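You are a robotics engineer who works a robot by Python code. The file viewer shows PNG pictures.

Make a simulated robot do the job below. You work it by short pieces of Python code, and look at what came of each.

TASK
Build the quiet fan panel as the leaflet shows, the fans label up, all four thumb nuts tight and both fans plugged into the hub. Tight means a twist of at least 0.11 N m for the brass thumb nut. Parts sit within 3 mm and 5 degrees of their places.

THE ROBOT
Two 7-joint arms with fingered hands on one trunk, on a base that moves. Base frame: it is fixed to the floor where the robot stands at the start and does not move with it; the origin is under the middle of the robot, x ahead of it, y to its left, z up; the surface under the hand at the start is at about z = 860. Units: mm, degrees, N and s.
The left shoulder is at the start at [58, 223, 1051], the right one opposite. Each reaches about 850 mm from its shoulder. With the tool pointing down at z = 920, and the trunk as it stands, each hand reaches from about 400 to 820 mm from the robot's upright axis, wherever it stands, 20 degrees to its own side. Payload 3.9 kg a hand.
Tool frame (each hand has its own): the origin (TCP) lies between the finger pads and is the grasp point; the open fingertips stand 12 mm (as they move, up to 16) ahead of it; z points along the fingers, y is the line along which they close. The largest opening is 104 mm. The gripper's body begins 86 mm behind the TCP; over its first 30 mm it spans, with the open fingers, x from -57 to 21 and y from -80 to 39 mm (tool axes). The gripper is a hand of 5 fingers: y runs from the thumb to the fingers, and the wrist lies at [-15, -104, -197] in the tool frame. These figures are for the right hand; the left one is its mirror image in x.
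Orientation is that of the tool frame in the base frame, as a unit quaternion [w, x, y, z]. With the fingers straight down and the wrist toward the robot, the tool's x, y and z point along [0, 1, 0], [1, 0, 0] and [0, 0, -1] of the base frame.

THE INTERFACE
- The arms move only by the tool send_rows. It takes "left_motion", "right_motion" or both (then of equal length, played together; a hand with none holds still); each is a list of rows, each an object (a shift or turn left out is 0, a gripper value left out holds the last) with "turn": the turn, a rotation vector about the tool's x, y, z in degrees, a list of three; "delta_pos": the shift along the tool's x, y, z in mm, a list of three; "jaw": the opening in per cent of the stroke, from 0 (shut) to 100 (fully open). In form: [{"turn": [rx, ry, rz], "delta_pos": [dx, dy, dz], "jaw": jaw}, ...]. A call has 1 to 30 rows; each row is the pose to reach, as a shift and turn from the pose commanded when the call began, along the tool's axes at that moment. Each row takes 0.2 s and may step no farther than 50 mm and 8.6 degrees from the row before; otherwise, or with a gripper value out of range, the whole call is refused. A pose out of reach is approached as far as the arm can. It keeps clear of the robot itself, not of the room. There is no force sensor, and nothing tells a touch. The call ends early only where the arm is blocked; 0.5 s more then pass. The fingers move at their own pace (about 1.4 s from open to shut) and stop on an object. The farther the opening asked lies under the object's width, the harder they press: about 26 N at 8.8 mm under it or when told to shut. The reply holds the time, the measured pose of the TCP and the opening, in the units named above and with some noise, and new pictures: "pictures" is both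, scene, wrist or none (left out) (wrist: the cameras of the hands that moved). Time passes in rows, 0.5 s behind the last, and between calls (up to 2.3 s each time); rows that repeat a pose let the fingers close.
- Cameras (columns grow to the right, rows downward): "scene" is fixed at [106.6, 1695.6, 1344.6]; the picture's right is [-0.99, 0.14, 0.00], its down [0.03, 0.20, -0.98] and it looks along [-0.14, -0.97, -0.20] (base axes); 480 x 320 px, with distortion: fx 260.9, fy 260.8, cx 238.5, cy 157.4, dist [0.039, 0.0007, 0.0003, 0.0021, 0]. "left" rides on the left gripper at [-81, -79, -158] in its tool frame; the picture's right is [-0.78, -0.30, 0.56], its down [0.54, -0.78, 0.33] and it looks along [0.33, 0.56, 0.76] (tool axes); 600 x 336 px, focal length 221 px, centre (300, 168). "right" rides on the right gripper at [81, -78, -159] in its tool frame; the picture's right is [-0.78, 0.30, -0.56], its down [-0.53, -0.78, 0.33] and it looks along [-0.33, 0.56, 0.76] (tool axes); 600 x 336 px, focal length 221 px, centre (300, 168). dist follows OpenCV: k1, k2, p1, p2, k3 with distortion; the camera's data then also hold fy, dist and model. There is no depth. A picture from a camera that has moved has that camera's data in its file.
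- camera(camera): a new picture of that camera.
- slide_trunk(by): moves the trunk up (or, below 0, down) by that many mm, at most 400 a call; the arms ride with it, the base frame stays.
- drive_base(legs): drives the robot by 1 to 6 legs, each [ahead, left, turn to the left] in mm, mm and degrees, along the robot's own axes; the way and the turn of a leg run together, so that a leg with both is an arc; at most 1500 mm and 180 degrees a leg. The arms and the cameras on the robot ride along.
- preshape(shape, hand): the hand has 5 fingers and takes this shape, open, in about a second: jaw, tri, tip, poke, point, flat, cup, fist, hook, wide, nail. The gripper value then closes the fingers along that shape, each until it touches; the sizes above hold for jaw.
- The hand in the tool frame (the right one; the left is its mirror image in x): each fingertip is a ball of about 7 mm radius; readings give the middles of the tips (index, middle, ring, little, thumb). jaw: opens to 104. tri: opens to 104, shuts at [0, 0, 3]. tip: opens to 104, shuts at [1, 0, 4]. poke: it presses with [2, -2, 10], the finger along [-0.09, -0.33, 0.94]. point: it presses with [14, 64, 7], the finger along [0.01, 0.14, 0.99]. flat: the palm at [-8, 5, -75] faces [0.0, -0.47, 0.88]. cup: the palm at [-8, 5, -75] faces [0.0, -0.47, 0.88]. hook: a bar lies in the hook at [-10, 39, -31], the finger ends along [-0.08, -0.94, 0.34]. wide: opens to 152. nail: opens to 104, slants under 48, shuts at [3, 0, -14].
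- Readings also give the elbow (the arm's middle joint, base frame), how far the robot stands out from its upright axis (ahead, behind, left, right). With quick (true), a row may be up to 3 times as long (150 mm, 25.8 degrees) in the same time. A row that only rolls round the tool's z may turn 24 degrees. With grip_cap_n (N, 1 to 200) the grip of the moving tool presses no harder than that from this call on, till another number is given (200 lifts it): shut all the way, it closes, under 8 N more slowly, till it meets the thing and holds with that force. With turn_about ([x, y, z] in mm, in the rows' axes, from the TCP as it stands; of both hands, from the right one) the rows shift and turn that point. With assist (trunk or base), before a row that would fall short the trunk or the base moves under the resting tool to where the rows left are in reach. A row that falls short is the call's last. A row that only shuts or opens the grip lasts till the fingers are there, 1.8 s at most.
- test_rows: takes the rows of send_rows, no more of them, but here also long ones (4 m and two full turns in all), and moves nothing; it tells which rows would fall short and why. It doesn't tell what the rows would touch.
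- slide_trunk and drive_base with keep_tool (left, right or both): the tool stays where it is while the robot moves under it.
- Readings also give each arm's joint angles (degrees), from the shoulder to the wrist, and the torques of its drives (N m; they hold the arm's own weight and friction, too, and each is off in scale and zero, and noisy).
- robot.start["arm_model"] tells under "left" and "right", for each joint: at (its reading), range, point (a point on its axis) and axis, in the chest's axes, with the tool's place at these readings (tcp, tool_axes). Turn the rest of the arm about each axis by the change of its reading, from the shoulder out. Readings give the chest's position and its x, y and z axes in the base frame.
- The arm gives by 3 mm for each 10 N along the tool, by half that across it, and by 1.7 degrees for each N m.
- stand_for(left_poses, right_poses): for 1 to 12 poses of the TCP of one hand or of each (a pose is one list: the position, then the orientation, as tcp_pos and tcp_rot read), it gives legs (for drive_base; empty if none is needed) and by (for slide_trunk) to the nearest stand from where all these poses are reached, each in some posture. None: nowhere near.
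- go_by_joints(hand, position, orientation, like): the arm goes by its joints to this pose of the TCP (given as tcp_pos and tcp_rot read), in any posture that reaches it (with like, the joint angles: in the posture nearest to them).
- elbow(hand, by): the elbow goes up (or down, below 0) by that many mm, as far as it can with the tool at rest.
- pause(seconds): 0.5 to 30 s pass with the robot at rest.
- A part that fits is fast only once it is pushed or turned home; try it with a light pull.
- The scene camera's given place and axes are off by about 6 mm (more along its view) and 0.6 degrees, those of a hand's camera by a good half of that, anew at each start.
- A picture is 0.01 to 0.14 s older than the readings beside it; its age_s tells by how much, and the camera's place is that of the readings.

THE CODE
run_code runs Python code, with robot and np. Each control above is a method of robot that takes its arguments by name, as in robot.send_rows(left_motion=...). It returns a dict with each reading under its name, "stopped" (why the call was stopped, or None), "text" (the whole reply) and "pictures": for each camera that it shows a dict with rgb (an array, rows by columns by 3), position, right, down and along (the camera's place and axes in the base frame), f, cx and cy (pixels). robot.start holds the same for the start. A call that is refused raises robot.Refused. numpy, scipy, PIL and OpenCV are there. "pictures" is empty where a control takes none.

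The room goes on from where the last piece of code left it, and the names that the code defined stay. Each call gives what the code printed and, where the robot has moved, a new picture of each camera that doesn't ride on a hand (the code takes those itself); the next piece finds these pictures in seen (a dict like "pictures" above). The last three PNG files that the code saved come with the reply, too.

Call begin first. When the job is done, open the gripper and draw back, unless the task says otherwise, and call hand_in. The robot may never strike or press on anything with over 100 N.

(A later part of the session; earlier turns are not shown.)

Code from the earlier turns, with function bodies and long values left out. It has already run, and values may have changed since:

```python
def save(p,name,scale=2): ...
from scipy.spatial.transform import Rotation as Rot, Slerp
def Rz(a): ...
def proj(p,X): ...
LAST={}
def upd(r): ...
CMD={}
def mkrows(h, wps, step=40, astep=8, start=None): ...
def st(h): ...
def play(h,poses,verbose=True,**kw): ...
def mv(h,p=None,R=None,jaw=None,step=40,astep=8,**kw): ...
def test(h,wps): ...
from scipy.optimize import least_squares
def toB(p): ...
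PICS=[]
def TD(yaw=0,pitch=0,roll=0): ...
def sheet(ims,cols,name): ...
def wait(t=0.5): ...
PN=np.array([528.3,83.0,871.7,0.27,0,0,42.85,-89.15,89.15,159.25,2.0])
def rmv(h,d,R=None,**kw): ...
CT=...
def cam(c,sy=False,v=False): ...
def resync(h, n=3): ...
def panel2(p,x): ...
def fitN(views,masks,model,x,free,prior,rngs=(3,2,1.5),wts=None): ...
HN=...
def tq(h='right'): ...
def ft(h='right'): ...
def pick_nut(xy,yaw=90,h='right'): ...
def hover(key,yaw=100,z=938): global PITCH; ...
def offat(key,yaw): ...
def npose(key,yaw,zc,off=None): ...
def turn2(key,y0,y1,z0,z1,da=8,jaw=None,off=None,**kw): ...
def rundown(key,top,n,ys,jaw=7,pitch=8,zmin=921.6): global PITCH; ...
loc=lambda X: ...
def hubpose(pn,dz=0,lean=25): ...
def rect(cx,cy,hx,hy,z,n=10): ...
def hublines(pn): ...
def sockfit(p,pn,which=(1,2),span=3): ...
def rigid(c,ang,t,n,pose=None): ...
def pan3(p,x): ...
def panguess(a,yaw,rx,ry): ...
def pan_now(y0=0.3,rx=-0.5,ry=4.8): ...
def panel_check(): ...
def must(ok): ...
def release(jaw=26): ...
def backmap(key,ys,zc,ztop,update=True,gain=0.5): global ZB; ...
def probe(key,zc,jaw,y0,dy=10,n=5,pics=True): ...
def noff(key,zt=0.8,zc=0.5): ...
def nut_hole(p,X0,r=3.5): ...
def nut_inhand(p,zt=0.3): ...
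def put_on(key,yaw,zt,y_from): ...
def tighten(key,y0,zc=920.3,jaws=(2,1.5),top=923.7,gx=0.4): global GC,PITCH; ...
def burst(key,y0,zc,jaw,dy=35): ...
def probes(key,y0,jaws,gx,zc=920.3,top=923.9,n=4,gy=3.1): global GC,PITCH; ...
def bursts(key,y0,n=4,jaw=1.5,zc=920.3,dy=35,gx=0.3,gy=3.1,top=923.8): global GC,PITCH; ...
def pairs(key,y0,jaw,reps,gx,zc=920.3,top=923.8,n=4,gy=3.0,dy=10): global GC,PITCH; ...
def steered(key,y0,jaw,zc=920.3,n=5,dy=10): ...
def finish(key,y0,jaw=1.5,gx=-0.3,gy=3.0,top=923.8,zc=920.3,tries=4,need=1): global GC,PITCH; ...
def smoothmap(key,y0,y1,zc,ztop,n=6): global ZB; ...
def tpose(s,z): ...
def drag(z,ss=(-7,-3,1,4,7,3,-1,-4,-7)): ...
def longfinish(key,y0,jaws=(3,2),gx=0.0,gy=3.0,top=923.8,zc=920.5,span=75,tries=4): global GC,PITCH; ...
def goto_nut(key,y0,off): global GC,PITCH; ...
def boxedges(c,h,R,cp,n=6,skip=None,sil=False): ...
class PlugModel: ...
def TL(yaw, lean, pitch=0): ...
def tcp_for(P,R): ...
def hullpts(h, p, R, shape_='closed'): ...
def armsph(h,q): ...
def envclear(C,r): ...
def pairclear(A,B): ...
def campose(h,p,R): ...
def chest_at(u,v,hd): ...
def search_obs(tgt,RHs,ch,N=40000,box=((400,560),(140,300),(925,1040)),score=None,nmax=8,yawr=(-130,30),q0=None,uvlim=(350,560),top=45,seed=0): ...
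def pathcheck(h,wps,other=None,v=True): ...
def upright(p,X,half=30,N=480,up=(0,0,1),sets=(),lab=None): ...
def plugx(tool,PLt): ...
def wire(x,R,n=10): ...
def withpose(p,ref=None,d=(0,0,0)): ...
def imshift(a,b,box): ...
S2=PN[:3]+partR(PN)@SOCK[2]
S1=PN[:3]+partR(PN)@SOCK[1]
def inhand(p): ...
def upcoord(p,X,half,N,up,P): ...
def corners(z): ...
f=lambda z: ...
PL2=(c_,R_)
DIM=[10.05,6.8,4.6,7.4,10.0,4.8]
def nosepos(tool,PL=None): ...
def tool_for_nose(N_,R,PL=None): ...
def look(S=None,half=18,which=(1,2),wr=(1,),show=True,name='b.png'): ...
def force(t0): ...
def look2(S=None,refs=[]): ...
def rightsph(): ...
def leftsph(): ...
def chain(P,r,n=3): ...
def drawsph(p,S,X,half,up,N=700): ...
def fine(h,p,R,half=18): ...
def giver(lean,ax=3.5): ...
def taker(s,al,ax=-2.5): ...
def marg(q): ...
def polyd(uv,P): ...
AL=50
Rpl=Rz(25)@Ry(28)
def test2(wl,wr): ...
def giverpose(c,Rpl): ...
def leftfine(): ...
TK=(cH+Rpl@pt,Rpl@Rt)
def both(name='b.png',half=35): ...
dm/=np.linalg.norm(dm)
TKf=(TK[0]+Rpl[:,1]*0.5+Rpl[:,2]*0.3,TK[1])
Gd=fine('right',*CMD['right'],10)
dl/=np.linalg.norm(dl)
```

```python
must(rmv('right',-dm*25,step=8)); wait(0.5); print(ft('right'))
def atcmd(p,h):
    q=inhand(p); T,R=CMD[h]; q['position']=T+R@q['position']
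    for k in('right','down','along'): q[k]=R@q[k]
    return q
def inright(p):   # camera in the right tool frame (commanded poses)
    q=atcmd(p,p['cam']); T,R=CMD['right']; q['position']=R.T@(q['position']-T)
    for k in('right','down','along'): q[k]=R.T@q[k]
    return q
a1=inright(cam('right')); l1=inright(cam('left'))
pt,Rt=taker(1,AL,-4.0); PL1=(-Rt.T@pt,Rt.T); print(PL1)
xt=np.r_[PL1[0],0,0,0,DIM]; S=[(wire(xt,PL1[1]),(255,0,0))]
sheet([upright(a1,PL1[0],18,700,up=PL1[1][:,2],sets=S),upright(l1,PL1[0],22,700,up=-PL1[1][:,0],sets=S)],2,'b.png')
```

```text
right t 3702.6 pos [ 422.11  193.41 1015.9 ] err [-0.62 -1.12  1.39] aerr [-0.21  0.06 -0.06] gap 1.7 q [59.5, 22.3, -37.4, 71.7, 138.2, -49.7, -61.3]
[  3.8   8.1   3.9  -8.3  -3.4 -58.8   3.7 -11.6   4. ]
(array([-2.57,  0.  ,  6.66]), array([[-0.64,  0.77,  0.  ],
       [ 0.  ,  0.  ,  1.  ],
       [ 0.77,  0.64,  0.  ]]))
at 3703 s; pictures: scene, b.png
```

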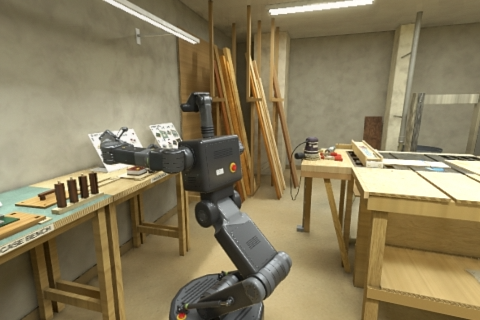

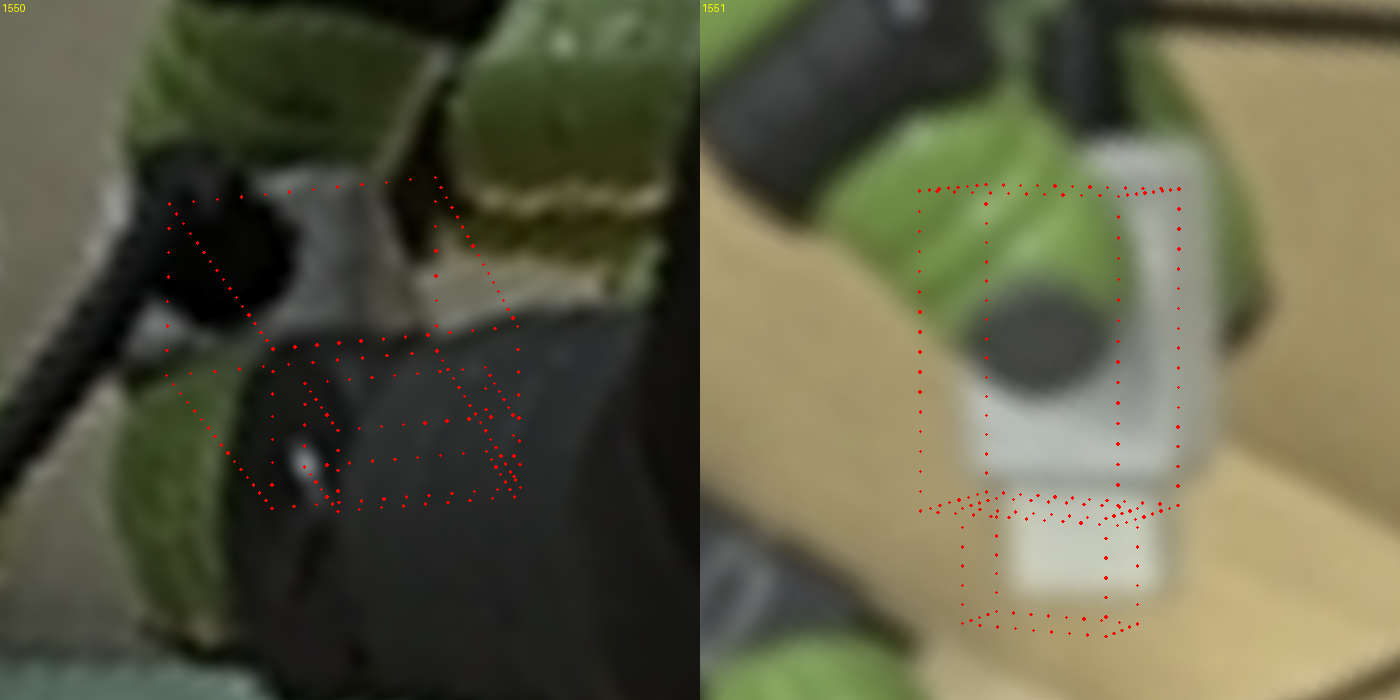

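```python
def plugpose(PL,z): return PL[0]+PL[1]@z[:3],PL[1]@Rot.from_rotvec(np.radians(z[3:6])).as_matrix()
def pts_of(PL,L): return PL[0]+np.array(L,float)@PL[1].T
hl,hw,ht,nl,nw,nt=10.05,6.8,4.6,17.4,5.0,2.4
print(upcoord(a1,PL1[0],18,700,PL1[1][:,2],pts_of(PL1,[(-hl,-hw,ht),(-hl,hw,-ht),(-hl,-hw,-ht),(hl,-hw,ht)])))
print(upcoord(l1,PL1[0],22,700,-PL1[1][:,0],pts_of(PL1,[(-hl,hw,ht),(hl,hw,ht),(hl,-hw,ht),(nl,-nw,nt),(nl,nw,nt)])))
OA=[((-hl,-hw,ht),(352,168)),((-hl,hw,-ht),(120,368)),((-hl,-hw,-ht),(367,338)),((-hl,hw,ht),(110,200)),((hl,-hw,ht),(432,312))]
OL=[((-hl,hw,ht),(475,142)),((hl,hw,ht),(482,482)),((hl,-hw,ht),(265,478)),((nl,-nw,nt),(313,592)),((nl,nw,nt),(462,594)),((hl,hw,-ht),(525,470))]
def f(z):
    P=plugpose(PL1,z)
    ra=(upcoord(a1,PL1[0],18,700,PL1[1][:,2],pts_of(P,[o[0] for o in OA]))-[o[1] for o in OA])/np.array([6,6,8,12,12])[:,None]
    rl=(upcoord(l1,PL1[0],22,700,-PL1[1][:,0],pts_of(P,[o[0] for o in OL]))+z[6:8]*16-[o[1] for o in OL])/np.array([10,10,6,6,6,12])[:,None]
    return np.r_[ra.ravel(),rl.ravel(),z[6:8]/0.8]
s_=least_squares(f,np.zeros(8)); print(s_.x,np.round(s_.fun,1)); PLt=plugpose(PL1,s_.x); print(PLt)
xt=np.r_[PLt[0],0,0,0,DIM]; S=[(wire(xt,PLt[1]),(255,0,0))]
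sheet([upright(a1,PL1[0],18,700,up=PL1[1][:,2],sets=S),upright(l1,PL1[0],22,700,up=-PL1[1][:,0],sets=S)],2,'b.png')
Rwant=np.array([[0,1,0],[0,0,-1],[-1,0,0.]]); Rwant=Rz(0.27)@Rwant; Ri1=Rwant@PLt[1].T; print(Ri1,Rot.from_matrix(Ri1@TL(-90,-40).T).as_rotvec(degrees=True))
```

```text
[[435.29 177.27]
 [166.4  375.65]
 [436.82 351.05]
 [517.53 326.59]]
[[418.47 196.24]
 [417.76 525.71]
 [220.67 511.13]
 [262.53 623.01]
 [405.82 635.96]]
[-1.96  3.23  0.14 -4.28 -1.36  2.08 -0.09 -0.63] [ 1.8 -1.1 -2.5  1.4  1.4 -0.3 -1.3  0.3  0.5 -0.5 -0.6  0.7 -0.6 -0.   0.7 -0.  -0.1 -0.1  0.2  0.4 -0.  -0.4 -0.1 -0.8]
(array([1.16, 0.14, 7.24]), array([[-0.61,  0.79,  0.07],
       [ 0.02, -0.08,  1.  ],
       [ 0.79,  0.61,  0.03]]))
[[ 0.79 -0.07  0.61]
 [-0.07 -1.   -0.03]
 [ 0.61 -0.02 -0.79]] [ 1.36  2.09 -4.01]
at 3703 s; pictures: b.png
```

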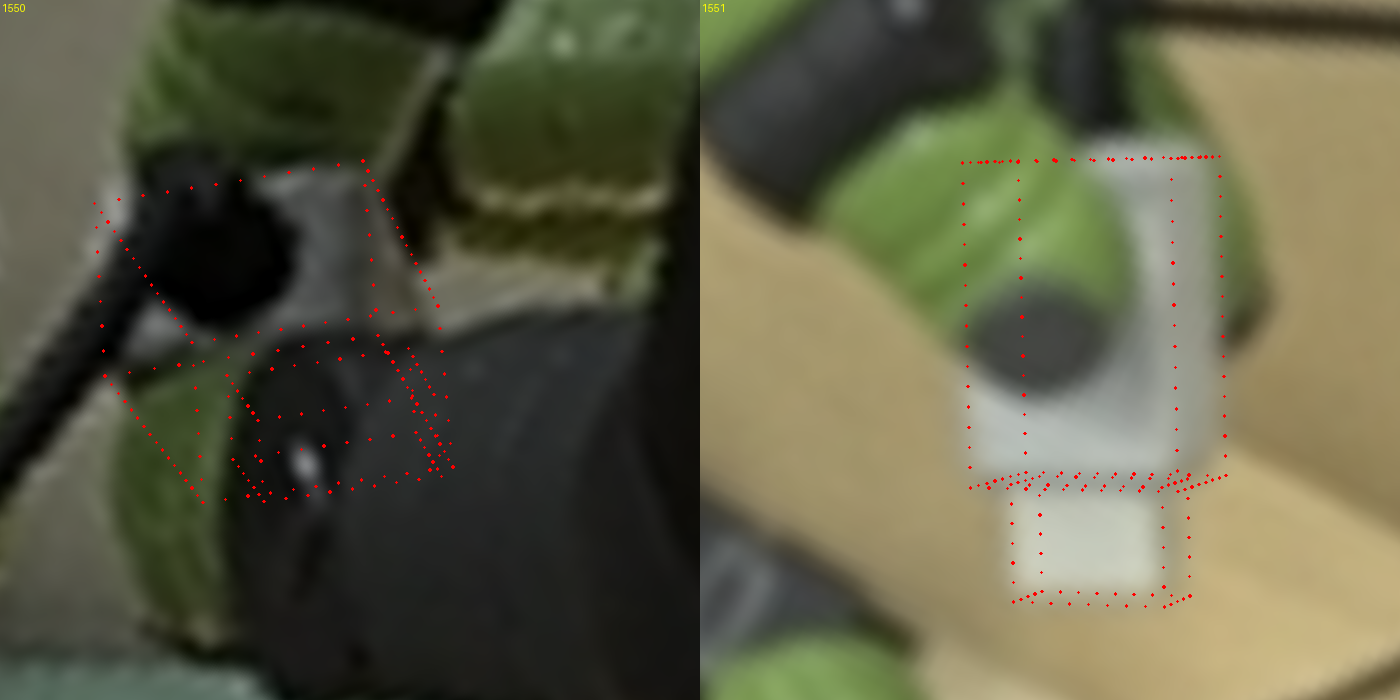

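```python
def rightfine():
    A=[fine('right',*CMD['right'],11),armsph('right',np.array(LAST['right_joint angles'],float))]; return np.vstack([a for a,b in A]),np.concatenate([b for a,b in A])
must(rmv('right',[-5,-25,0],step=12))
wl=[(CMD['left'][0]+[15,40,20],None,None),([520,340,1050],TD(-75,30,20),5)]
m=pathcheck('left',wl,rightfine()); must(m.min()>10); must(play('left',mkrows('left',wl,25,7)))
wr=[([425,150,1000],TD(35,30),None),([435,135,985],TL(-20,-10),None),([442,120,970],TL(-60,-25),None),(tool_for_nose(S1+[0,0,45],Ri1),Ri1,None)]
m=pathcheck('right',wr,leftfine()); print(test('right',wr)); must(m.min()>10)
P_=[]
for w in wr[:2]:
    must(mv('right',*w,step=20,astep=6)); P_.append(cam('right')); print(ft())
save(P_[0],'a.png'); save(P_[1],'b.png')
```

```text
right t 3704.2 pos [ 417.96  167.53 1015.6 ] err [ 0.23 -2.    1.09] aerr [-0.21  0.06 -0.06] gap 2.2 q [59.9, 24.5, -36.8, 70.1, 140.4, -52.6, -62.2]
ik err 0.0 env hand/arm, other hand/arm [ 81.  74.  45. 217.] q [ 83.  50. -57.  96.  77. -43. -13.]
left t 3707.8 pos [ 520.44  340.78 1049.9 ] err [ 0.44  0.78 -0.1 ] aerr [0.06 0.03 0.03] gap 4.6 q [105.2, 54.4, -88.4, 96.2, 86.9, -28.6, -9.0]
ik err 0.0 env hand/arm, other hand/arm [ 29. 115. 121. 137.] q [  91.   15.  -79.   84.   32. -105.  144.]
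every row is in reach
right fingertips at the last pose, as now bent (base frame): [[449.0, -104.0, 954.0], [411.0, -72.0, 997.0], [397.0, -62.0, 992.0], [386.0, -55.0, 988.0], [457.0, -87.0, 954.0]]
right t 3709.9 pos [ 424.25  148.84 1000.8 ] err [-0.75 -1.16  0.8 ] aerr [-0.13  0.19  0.07] gap 2.0 q [89.9, 39.6, -74.7, 89.9, 94.9, -34.8, -11.0]
[  0.5   8.9   4.4  -8.3  -3.4 -58.8   2.9  -9.8   2.7]
right t 3713.2 pos [435.3  134.36 986.2 ] err [ 0.3  -0.64  1.2 ] aerr [-0.23  0.   -0.01] gap 2.0 q [104.3, 25.3, -85.2, 82.6, 68.4, -71.8, 63.5]
[  0.5   8.9   4.4  -8.3  -3.4 -58.8   0.7  -9.8   3.3]
at 3713 s; pictures: scene, a.png, b.png
```

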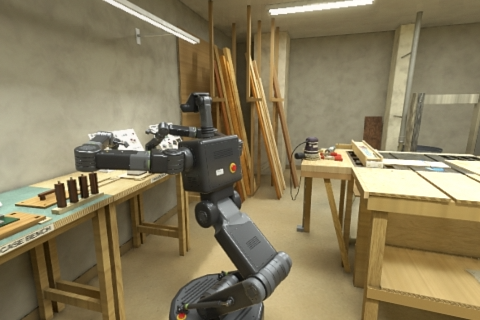

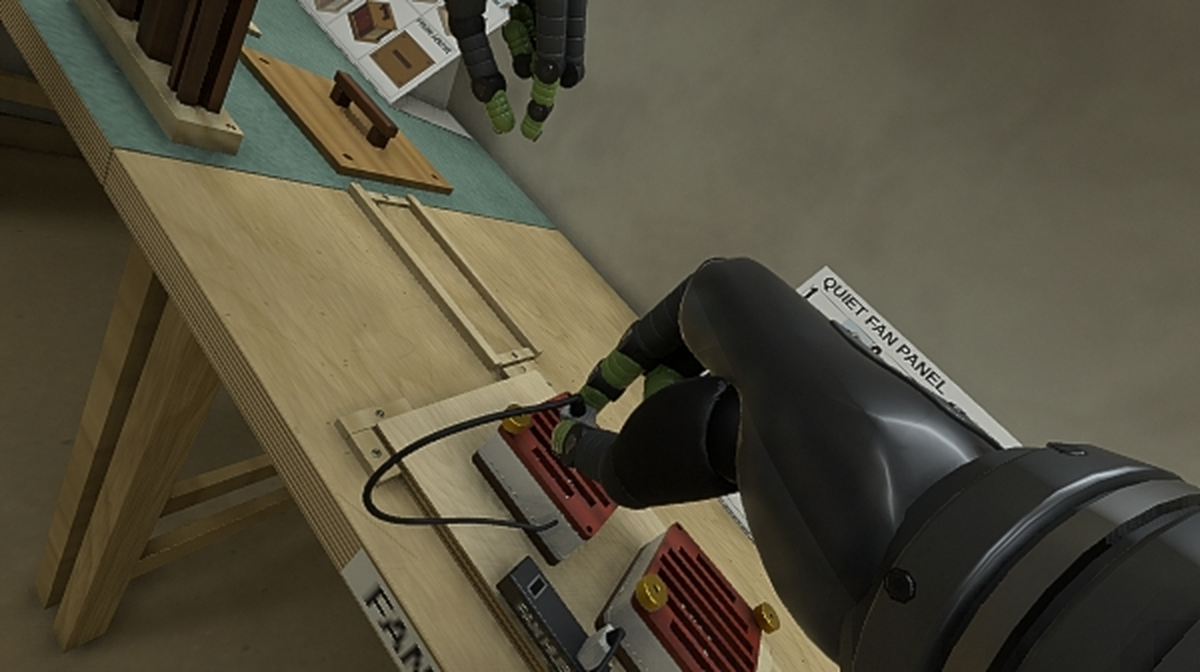

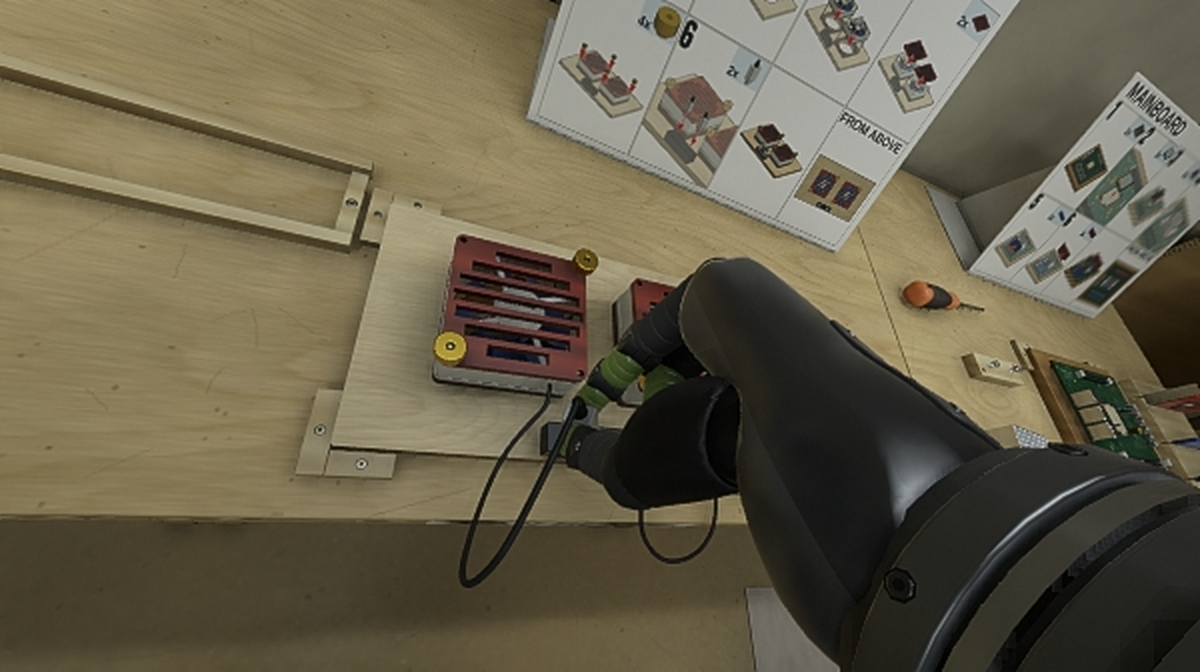

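```python
P_=[]
for w in wr[2:]:
    must(mv('right',*w,step=20,astep=6)); P_.append(cam('right')); print(ft())
save(P_[1],'a.png')
IH=[inhand(p) for p in P_]; xt=np.r_[PLt[0],0,0,0,DIM]; upv=PLt[1][:,1]
sheet([upright(a1,PLt[0],16,up=upv)]+[upright(p,PLt[0],16,up=upv,sets=[(wire(xt,PLt[1]),(255,0,0))]) for p in IH],3,'b.png')
```

```text
right t 3715.4 pos [441.91 119.23 970.4 ] err [-0.09 -0.77  0.4 ] aerr [0.17 0.26 0.11] gap 2.0 q [101.6, 24.1, -86.9, 88.9, 52.2, -83.8, 113.8]
[  0.5   8.9   4.4  -8.3  -3.4 -58.8   0.7  -9.8   3.3]
right t 3717.4 pos [444.42 102.97 954.  ] err [-1.43 -2.08 -1.16] aerr [-0.08 -0.03 -0.06] gap 2.0 q [97.2, 15.8, -88.9, 85.0, 41.1, -100.9, 150.9]
[  0.5   8.9   4.4  -8.3  -3.4 -58.8   0.7  -9.8   3.3]
at 3718 s; pictures: scene, a.png, b.png
```

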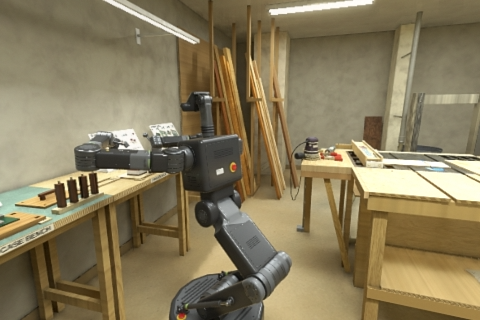

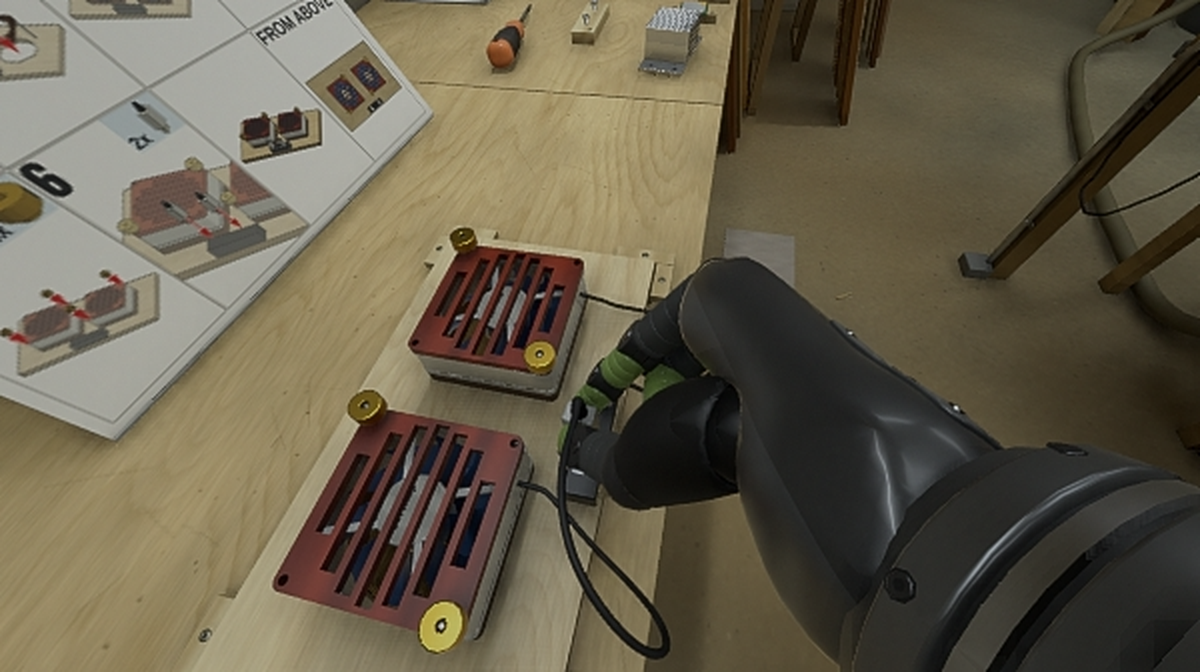

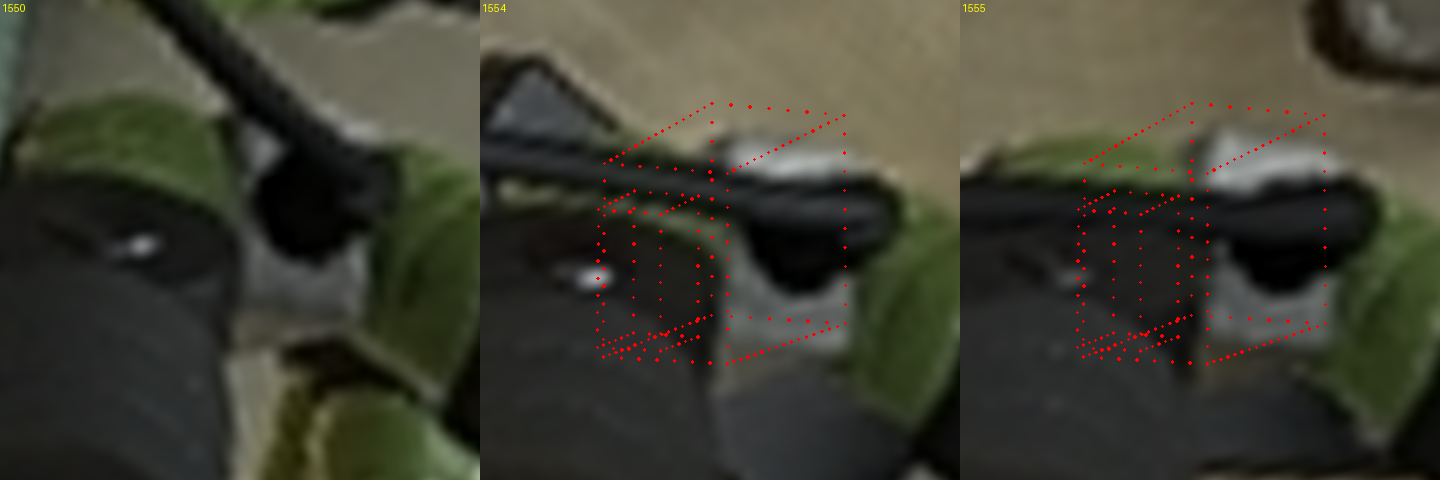

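```python
PLt=(PLt[0]+[-2.4,0.2,0],PLt[1]); resync('right',4)
qR=np.array(LAST['right_joint angles'],float); qL=np.array(LAST['left_joint angles'],float)
RH=[hullpts('right',np.array([447,105,z]),Ri1) for z in (900,930,960)]+[armsph('right',qR)]
RHs=(np.vstack([a for a,b in RH]),np.concatenate([b for a,b in RH]))
tgt1=S1+[0,0,4]
G_=search_obs(tgt1,RHs,None,N=70000,nmax=10,uvlim=(350,530),box=((465,530),(200,300),(950,1010)),score=lambda r:r[1]+r[0]+0.8*(r[2][2]-925)-0.3*(r[2][0]-450),yawr=(-140,-60))
```

```text
resync [-0.11  0.37 -0.42] [-0.07  0.08  0.05]
0 130.0 187.0 cam [473. 280. 952.] tcp [587. 126. 988.] [-123.   34.   60.] 30 50 [488.  39.] [  76.    7.  -39.   38.  120.  -42. -123.]
1 133.0 192.0 cam [471. 273. 982.] tcp [ 565.  105. 1011.] [-128.   30.   59.] 43 30 [510.  76.] [  81.    5.  -44.   34.  121.  -47. -122.]
2 133.0 188.0 cam [469. 265. 988.] tcp [ 572.  100. 1000.] [-124.   24.   56.] 43 37 [491.  60.] [  84.    5.  -52.   34.  119.  -43. -117.]
3 146.0 203.0 cam [467. 294. 962.] tcp [586. 140. 977.] [-115.   42.   47.] 32 64 [496.  83.] [  76.    9.  -41.   37.  122.  -43. -112.]
4 148.0 196.0 cam [470. 279. 979.] tcp [583. 120. 978.] [-119.   24.   51.] 41 49 [452.  51.] [  84.    8.  -55.   35.  118.  -42. -111.]
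5 146.0 203.0 cam [469. 279. 995.] tcp [579. 118. 998.] [-120.   25.   52.] 57 43 [484.  59.] [  85.    8.  -55.   37.  118.  -42. -110.]
6 148.0 211.0 cam [473. 289. 993.] tcp [ 565.  119. 1017.] [-128.   32.   57.] 62 32 [510.  91.] [  82.    7.  -45.   35.  122.  -50. -119.]
7 147.0 212.0 cam [472. 289. 994.] tcp [596. 139. 990.] [-112.   30.   47.] 51 62 [498.  50.] [  83.   10.  -54.   37.  118.  -40. -103.]
8 160.0 210.0 cam [472. 295. 980.] tcp [588. 138. 972.] [-115.   27.   47.] 35 58 [452.  56.] [  83.   10.  -55.   37.  119.  -43. -107.]
9 151.0 208.0 cam [ 473.  281. 1000.] tcp [582. 119. 999.] [-120.   23.   52.] 62 44 [476.  54.] [  86.    7.  -56.   34.  118.  -44. -111.]
at 3720 s; pictures: scene
```

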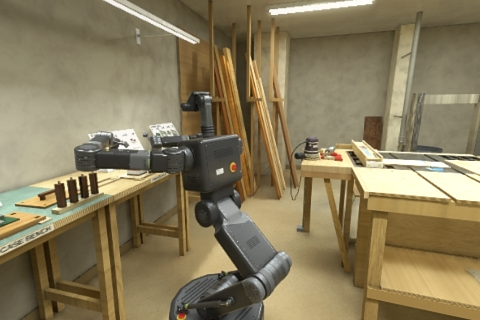

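```python
must(mv('right',tool_for_nose(S1+[0,0,22],Ri1),Ri1,step=12))
Rl=TD(-121,29,54); cpw=np.array([466,258,975.]); pl=cpw-Rl@CT['left'][0]; print(pl,proj(campose('left',pl,Rl),np.array([tgt1,tgt1+[0,0,40]])))
wl=[(pl+[0,90,35],Rl,None),(pl,Rl,None)]
m=pathcheck('left',wl,RHs); t=test('left',wl); print(t)
if m.min()>15 and 'every row' in t:
    must(play('left',mkrows('left',wl,20,6))); wait(0.5); l=cam('left',v=True); save(l,'a.png'); r_=cam('right',v=True)
    x,R=plugx(CMD['right'],PLt)
    sheet([upright(l,x[:3]+[0,0,-15],35),upright(l,x[:3]+[0,0,-15],35,sets=[(wire(x,R),(255,0,0))]+hublines(PN)[2:]),upright(r_,S1,50,up=(1,0,0),sets=hublines(PN))],3,'b.png')
```

```text
right t 3720.7 pos [446.77 105.5  934.3 ] err [-0.98  0.42  0.67] aerr [-0.03  0.09  0.07] gap 2.0 q [95.0, 15.6, -89.5, 84.5, 39.2, -99.7, 151.7]
[575.54  97.28 988.5 ] [[495.46  65.03]
 [421.12  57.08]]
ik err 0.1 env hand/arm, other hand/arm [29.  2. 38. 79.] q [  80.    1.  -34.   32.  103.  -46. -115.]
every row is in reach
left fingertips at the last pose, as now bent (base frame): [[555.0, -163.0, 991.0], [561.0, -116.0, 1018.0], [572.0, -112.0, 1032.0], [578.0, -109.0, 1042.0], [571.0, -152.0, 982.0]]
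at 3721 s; pictures: scene
```

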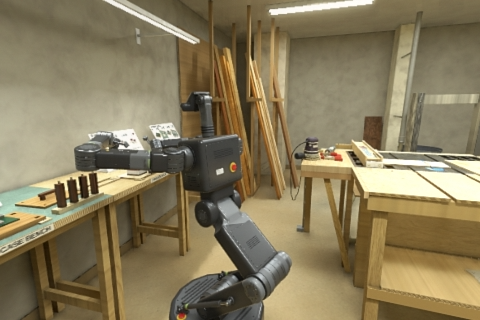

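```python
def leftclear():
    q=np.array(LAST['left_joint angles'],float); A=armsph('left',q); return round(envclear(*A)),round(pairclear(A,RHs)),np.round(toB(LAST['left_elbow'])),np.round(q)
print(leftclear())
rows=mkrows('left',wl,20,6); print(len(rows))
for i in range(0,len(rows),2):
    must(play('left',rows[i:i+2],verbose=False)); c_=leftclear(); print(i,c_)
    if c_[0]<30:
        upd(robot.elbow(hand='left',by=60)); c_=leftclear(); print('elbow up',c_)
        if c_[0]<25: raise RuntimeError('elbow low')
wait(0.5); l=cam('left',v=True); save(l,'a.png'); r_=cam('right',v=True)
x,R=plugx(CMD['right'],PLt)
sheet([upright(l,x[:3]+[0,0,-15],35),upright(l,x[:3]+[0,0,-15],35,sets=[(wire(x,R),(255,0,0))]+hublines(PN)[2:]),upright(r_,S1,50,up=(1,0,0),sets=hublines(PN))],3,'b.png')
```

```text
(110, 200, array([ 263.,  763., 1122.]), array([105.,  54., -89.,  96.,  87., -28.,  -9.]))
14
0 (88, 183, array([ 276.,  739., 1111.]), array([100.,  50., -86.,  91.,  95., -24., -27.]))
2 (62, 171, array([ 290.,  711., 1081.]), array([ 93.,  44., -78.,  84., 106., -24., -50.]))
4 (36, 161, array([ 300.,  672., 1048.]), array([ 86.,  36., -68.,  75., 114., -28., -72.]))
6 (11, 159, array([ 303.,  621., 1023.]), array([ 81.,  27., -58.,  63., 119., -36., -94.]))
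elbow up (43, 159, array([ 308.,  639., 1082.]), array([  96.,   31.,  -87.,   64.,  157.,  -27., -113.]))
8 (25, 137, array([ 310.,  593., 1066.]), array([  91.,   24.,  -78.,   54.,  151.,  -33., -117.]))
elbow up (33, 138, array([ 311.,  596., 1074.]), array([  94.,   24.,  -85.,   53.,  161.,  -32., -122.]))
10 (37, 107, array([ 303.,  556., 1056.]), array([  90.,   17.,  -78.,   46.,  152.,  -33., -120.]))
12 (56, 79, array([ 293.,  506., 1046.]), array([  88.,    8.,  -71.,   35.,  145.,  -36., -122.]))
pic 1556 tool [575.06  97.27 988.47] -cmd [-0.48 -0.01 -0.03] [-0.15  0.08 -0.09]
pic 1557 tool [447.9  104.95 933.79] -cmd [ 0.14 -0.13  0.16] [ 0.03  0.01 -0.01]
at 3731 s; pictures: scene, a.png, b.png
```

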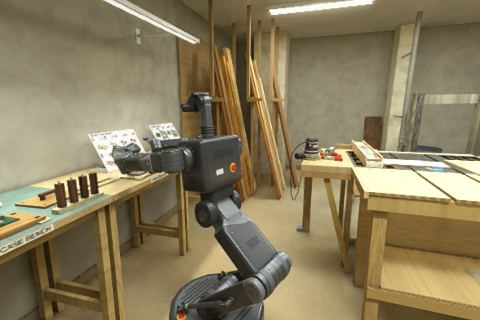

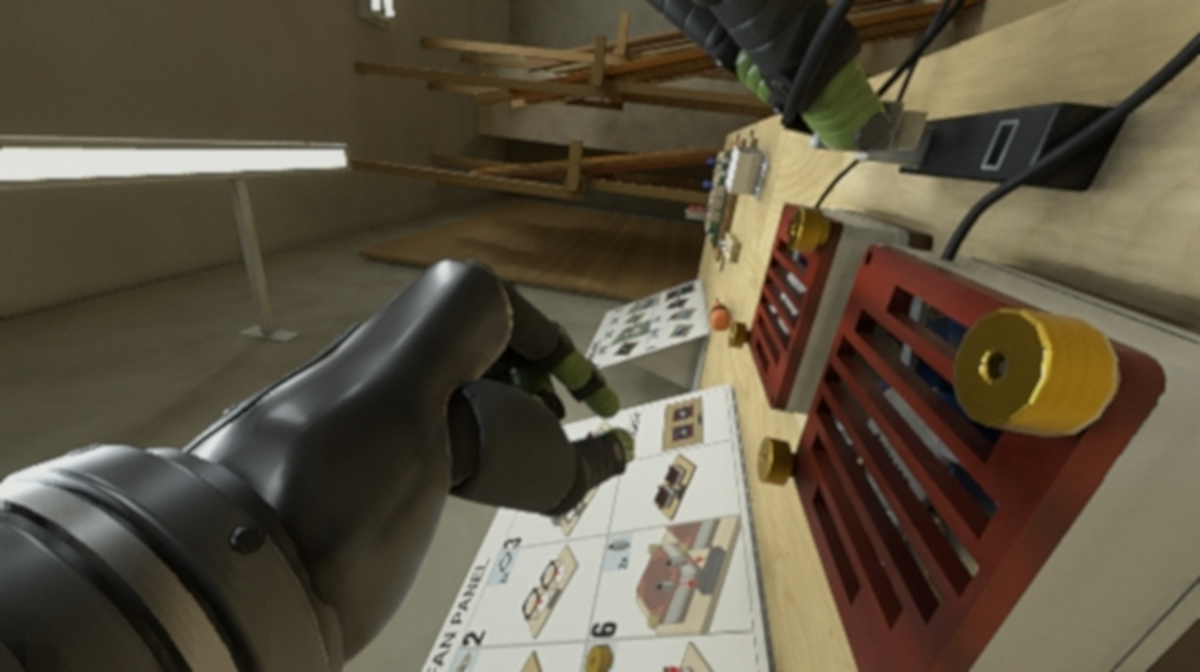

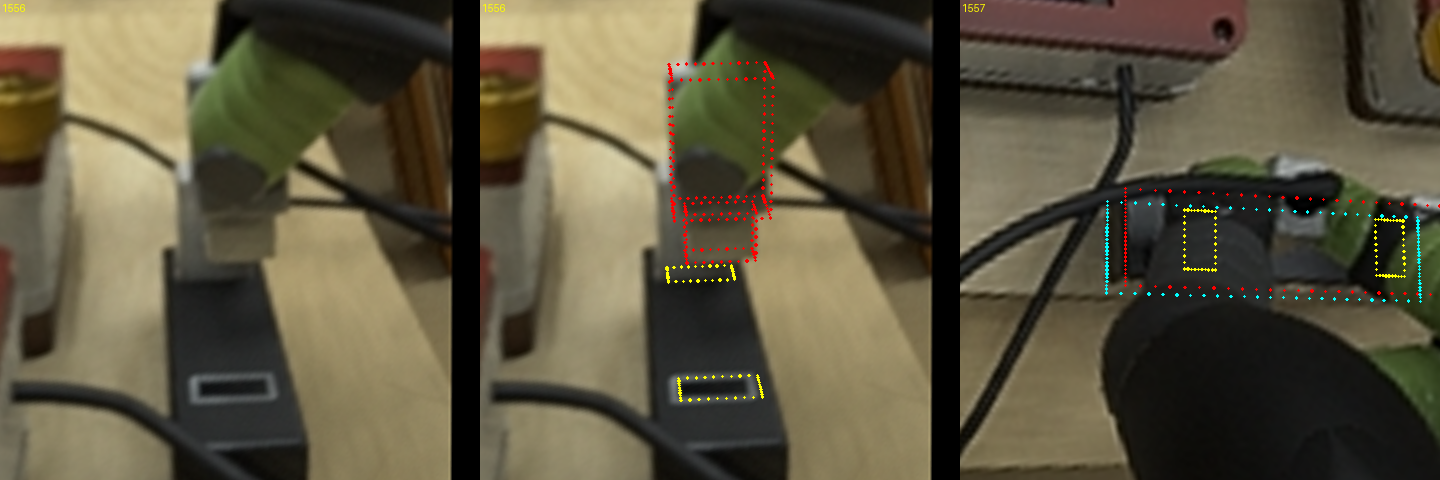

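```python
def regR(p):
    x=fitN([p],[HN],panel2,PN.copy(),[0,1,2],[4,4,4],rngs=(5,3,1.5,1.2)); return x[:3]-PN[:3],fitN.med
for i in (1482,1484,1486,1488,1490,1510):
    p=PICS[i]; d,m_=regR(p); pc=withpose(p,d=d); print(i,d,round(m_,2),sockfit(pc,PN,(1,),span=3),'nose',nosepos((p['tool'][0]-d,p['tool'][1]),PL2)-S2)
d,m_=regR(r_); print(d,m_,nosepos((r_['tool'][0]-d,r_['tool'][1]))-S1)
L1=l; d,s1=sockfit(L1,PN,(1,),span=4); L1c=withpose(L1,d=[d[0],d[1],0]); print(d,s1)
IH=[inhand(r_)]; xt=np.r_[PLt[0],0,0,0,DIM]; upv=PLt[1][:,1]
sheet([upright(IH[0],PLt[0],14,700,up=upv),upright(IH[0],PLt[0],14,700,up=upv,sets=[(wire(xt,PLt[1]),(255,0,0))])],2,'b.png')
```

```text
1482 [0.04 2.08 1.21] 0.19 (array([ 0.8 , -0.51]), np.float64(10.548360694117733)) nose [-0.74  0.76  6.7 ]
1484 [1.56 0.98 2.2 ] 0.34 (array([-0.2 , -1.31]), np.float64(10.352814500778846)) nose [-1.31 -0.11  5.46]
1486 [-0.44  6.49  4.62] 0.23 (array([-1.65,  1.57]), np.float64(7.132023976334971)) nose [ 1.84 -5.15 -2.05]
1488 [ 6.78 -1.36 -1.13] 0.18 (array([-1.75,  0.76]), np.float64(9.750137463131223)) nose [-7.21  1.77  4.86]
1490 [4.98 1.1  0.68] 0.25 (array([ 0.27, -1.01]), np.float64(10.127750424784509)) nose [-4.19 -0.4   0.51]
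1510 [ 0.78 -0.49  0.27] 0.14 (array([ 0.15, -0.42]), np.float64(13.74554405171593)) nose [-52.16  -9.65  32.7 ]
[1.47 0.84 0.29] 0.14622733175744823 [-1.33 -0.96 21.87]
[1.12 0.02] 20.041828097986766
at 3731 s; pictures: b.png
```

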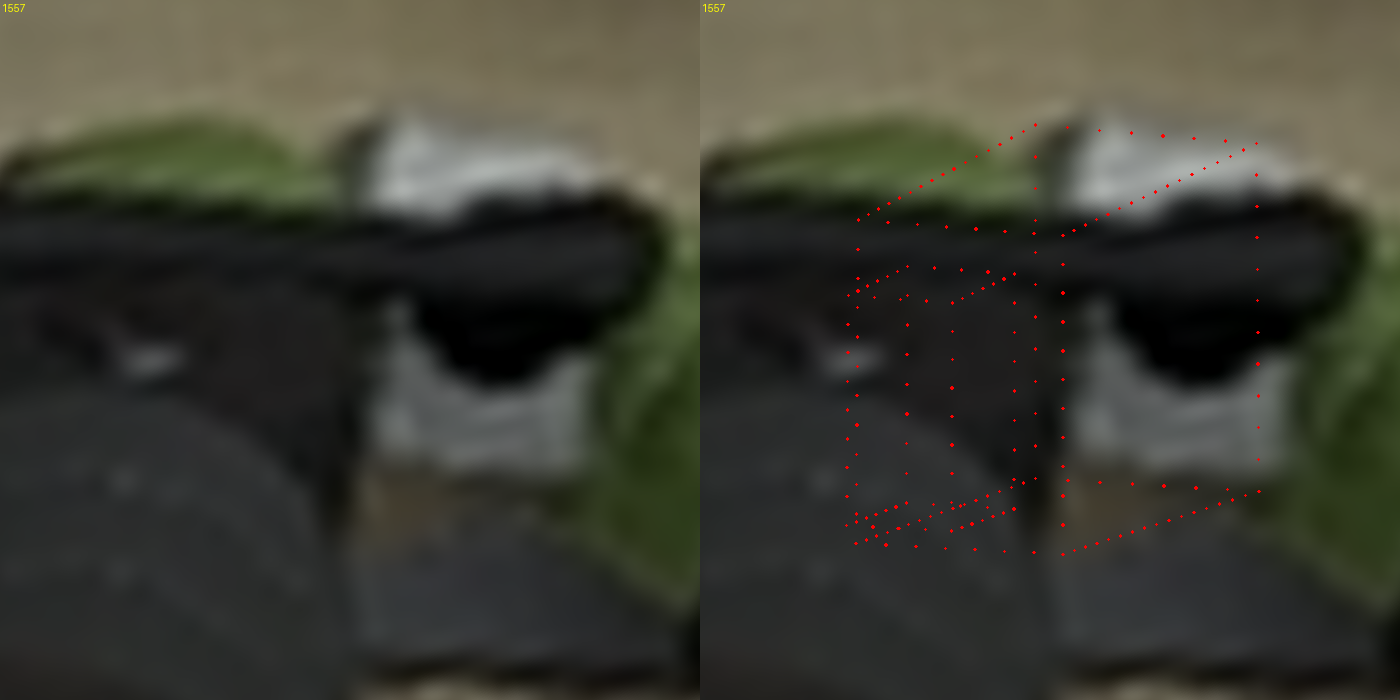

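```python
def upaxes(p,X,up):
    w=X-p['position']; w=w/np.linalg.norm(w); r=np.cross(w,up); r/=np.linalg.norm(r); return r,np.cross(w,r),w
r1,d1,w1=upaxes(IH[0],PLt[0],upv); PLt=(PLt[0]+r1*1.35-d1*0.42,PLt[1]); print(PLt[0])
off=nosepos((r_['tool'][0]-regR(r_)[0]-[0.15,-0.42,0],r_['tool'][1]))-S1; print(off)
must(rmv('right',[-off[0],-off[1],6.5-off[2]],step=6)); wait(0.5)
def look3(half=16,name='b.png'):
    l=cam('left'); r_=cam('right')
    d,s1=sockfit(withpose(l,L1c),PN,(1,),span=2); lc=withpose(withpose(l,L1c),d=[d[0],d[1],0])
    e,m_=regR(r_); e=e+[0.15,-0.42,0]; tool=(r_['tool'][0]-e,r_['tool'][1]); x,R=plugx(tool,PLt)
    print('Lreg',d,round(s1),'Rreg',e,round(m_,2),'nose(R)-S',nosepos(tool)-S1,'cmd',nosepos(CMD['right'])-S1,'tips',ft()[[0,1,2,6,7,8]])
    sheet([upright(lc,S1+[0,0,7],half),upright(lc,S1+[0,0,7],half,sets=[(wire(x,R),(255,0,0))]+hublines(PN)[2:]),upright(inhand(r_),PLt[0],14,up=upv,sets=[(wire(np.r_[PLt[0],0,0,0,DIM],PLt[1]),(255,0,0))])],3,name)
    return lc,r_,tool
lc,r_,tool=look3()
```

```text
[-0.48  1.52  7.08]
[-1.06 -1.76 22.44]
right t 3731.6 pos [447.41 105.79 917.1 ] err [-1.4  -1.05 -0.6 ] aerr [-0.03  0.09  0.07] gap 2.0 q [94.7, 15.4, -91.0, 84.5, 39.1, -98.7, 153.2]
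Lreg [-0.16  0.02] 15 Rreg [1.41 1.06 0.33] 0.21 nose(R)-S [-0.39  0.73  7.05] cmd [1.48 0.54 6.63] tips [ 0.5  8.9  4.4  0.7 -9.8  3.3]
at 3732 s; pictures: scene, b.png
```

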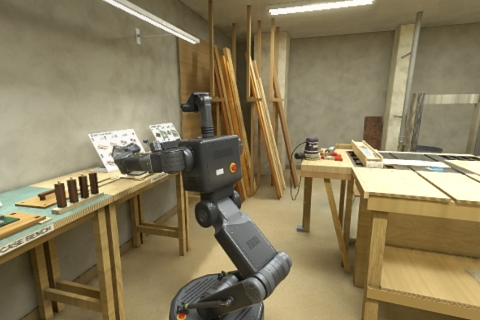

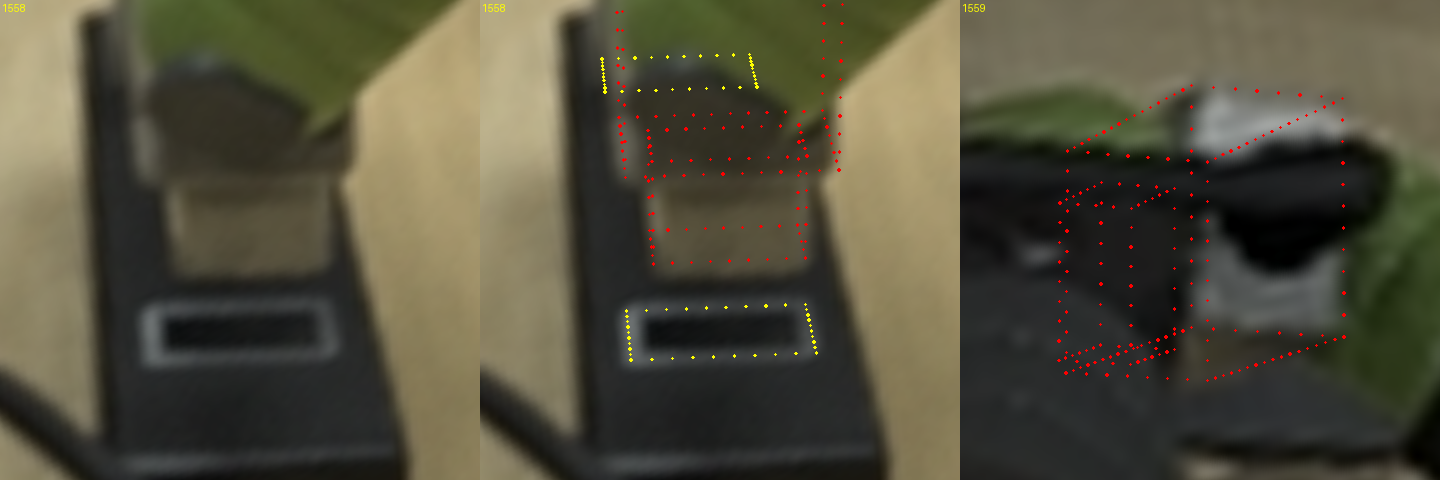

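```python
must(rmv('right',[0.25,-0.1,-4.2],step=2)); wait(0.5); lc,r_,tool=look3(); t0=tq()
```

```text
right t 3732.9 pos [448.53 104.33 914.5 ] err [-0.53 -2.41  1.  ] aerr [-0.01 -0.02  0.08] gap 2.0 q [94.3, 15.4, -91.2, 84.4, 38.8, -98.5, 153.4]
Lreg [-0.11  0.17] 11 Rreg [2.12 0.29 0.75] 0.19 nose(R)-S [-0.45 -0.08  2.79] cmd [1.73 0.44 2.43] tips [ 0.5  8.9  4.4  0.7 -9.8  3.3]
at 3733 s; pictures: scene, b.png
```

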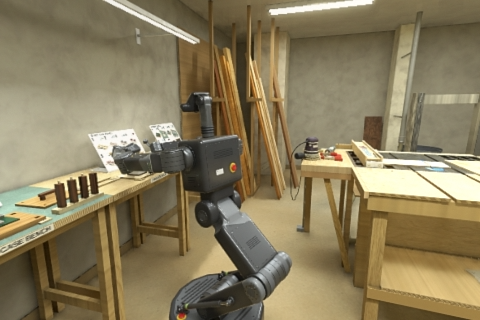

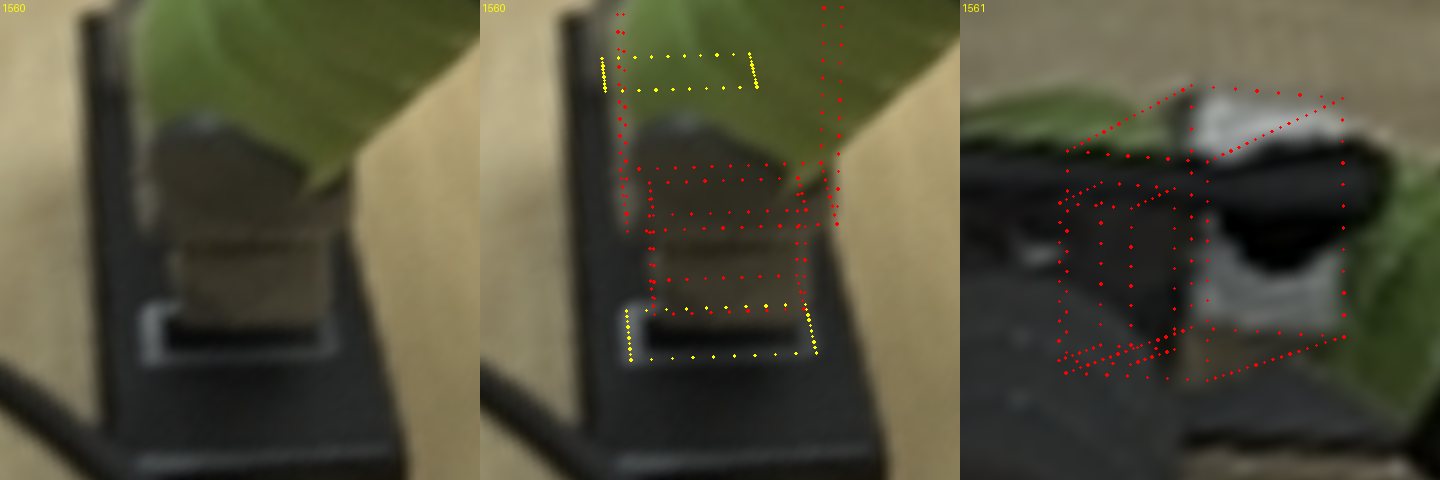

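```python
must(rmv('right',[0.45,0.3,0],step=2)); wait(0.5); lc,r_,tool=look3(); t0=(t0+tq())/2
```

```text
right t 3734.0 pos [448.42 105.28 913.3 ] err [-1.09 -1.77 -0.2 ] aerr [-0.01 -0.02  0.08] gap 2.0 q [94.2, 15.2, -91.2, 84.2, 38.7, -98.5, 153.3]
Lreg [-0.15  0.21] 9 Rreg [ 2.2  -3.71 -0.54] 0.2 nose(R)-S [0.22 4.54 2.52] cmd [2.18 0.74 2.43] tips [ 0.5  8.9  4.4  0.7 -9.8  3.3]
at 3735 s; pictures: scene, b.png
```

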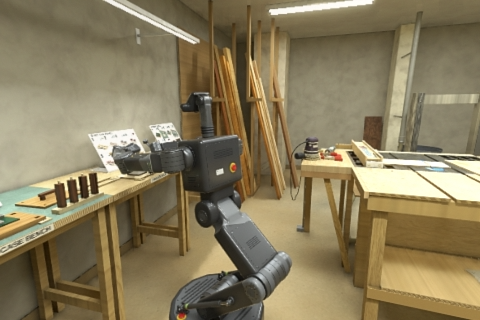

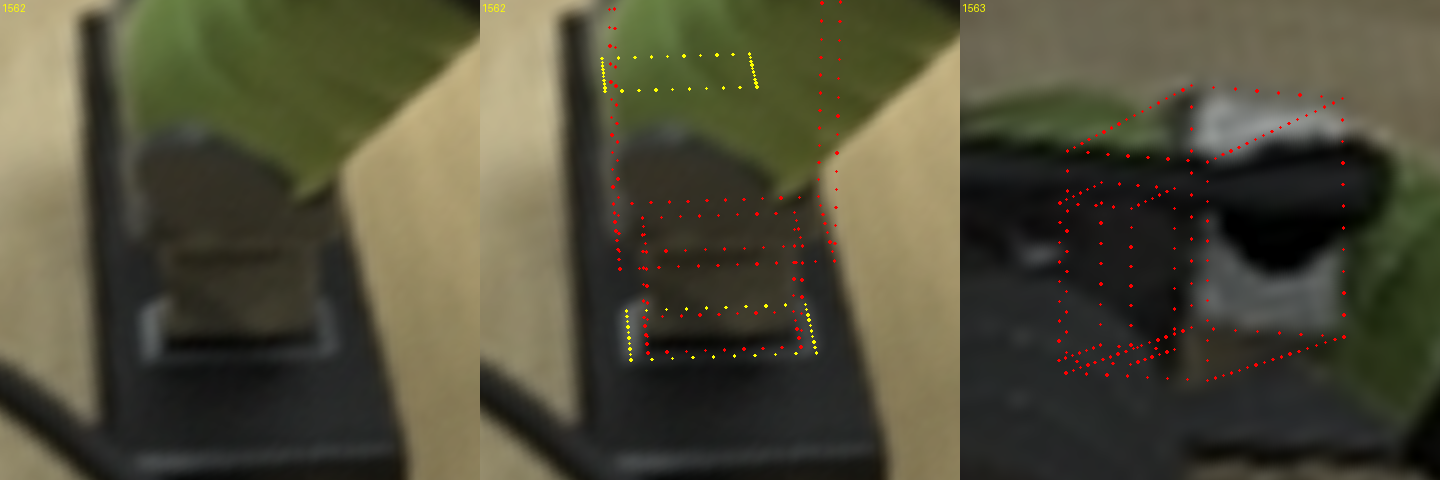

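```python
def look4(refs=[]):
    l=cam('left'); lc=withpose(l,L1c,d=[-0.15,0.1,0]); print('force',force(t0),'tips',ft()[[0,1,2,6,7,8]])
    sheet([upright(p,S1+[0,0,14],22) for p in (refs[-2:]+[lc])],3,'b.png'); return lc
LS=[withpose(lc,L1c,d=[-0.15,0.1,0])]
must(rmv('right',[0,0,-1.5],step=1)); wait(0.5); LS.append(look4(LS))
must(rmv('right',[0,0,-1.8],step=1)); wait(0.5); LS.append(look4(LS))
```

```text
right t 3735.8 pos [448.93 105.84 912.7 ] err [-0.58 -1.2   0.7 ] aerr [-0.01 -0.02  0.08] gap 2.0 q [94.0, 15.1, -91.2, 84.1, 38.5, -98.5, 153.4]
force [-0.8   1.73 -0.5 ] tips [ 0.5  8.9  4.4 -0.9 -8.4  2.9]
right t 3736.8 pos [448.71 105.85 911.1 ] err [-0.8  -1.19  0.9 ] aerr [-0.12 -0.04  0.04] gap 2.0 q [93.9, 15.1, -91.2, 84.1, 38.4, -98.5, 153.5]
force [-0.65  1.22 -1.54] tips [ 0.5  8.9  4.4 -0.9 -8.4  2.9]
at 3737 s; pictures: scene, b.png
```

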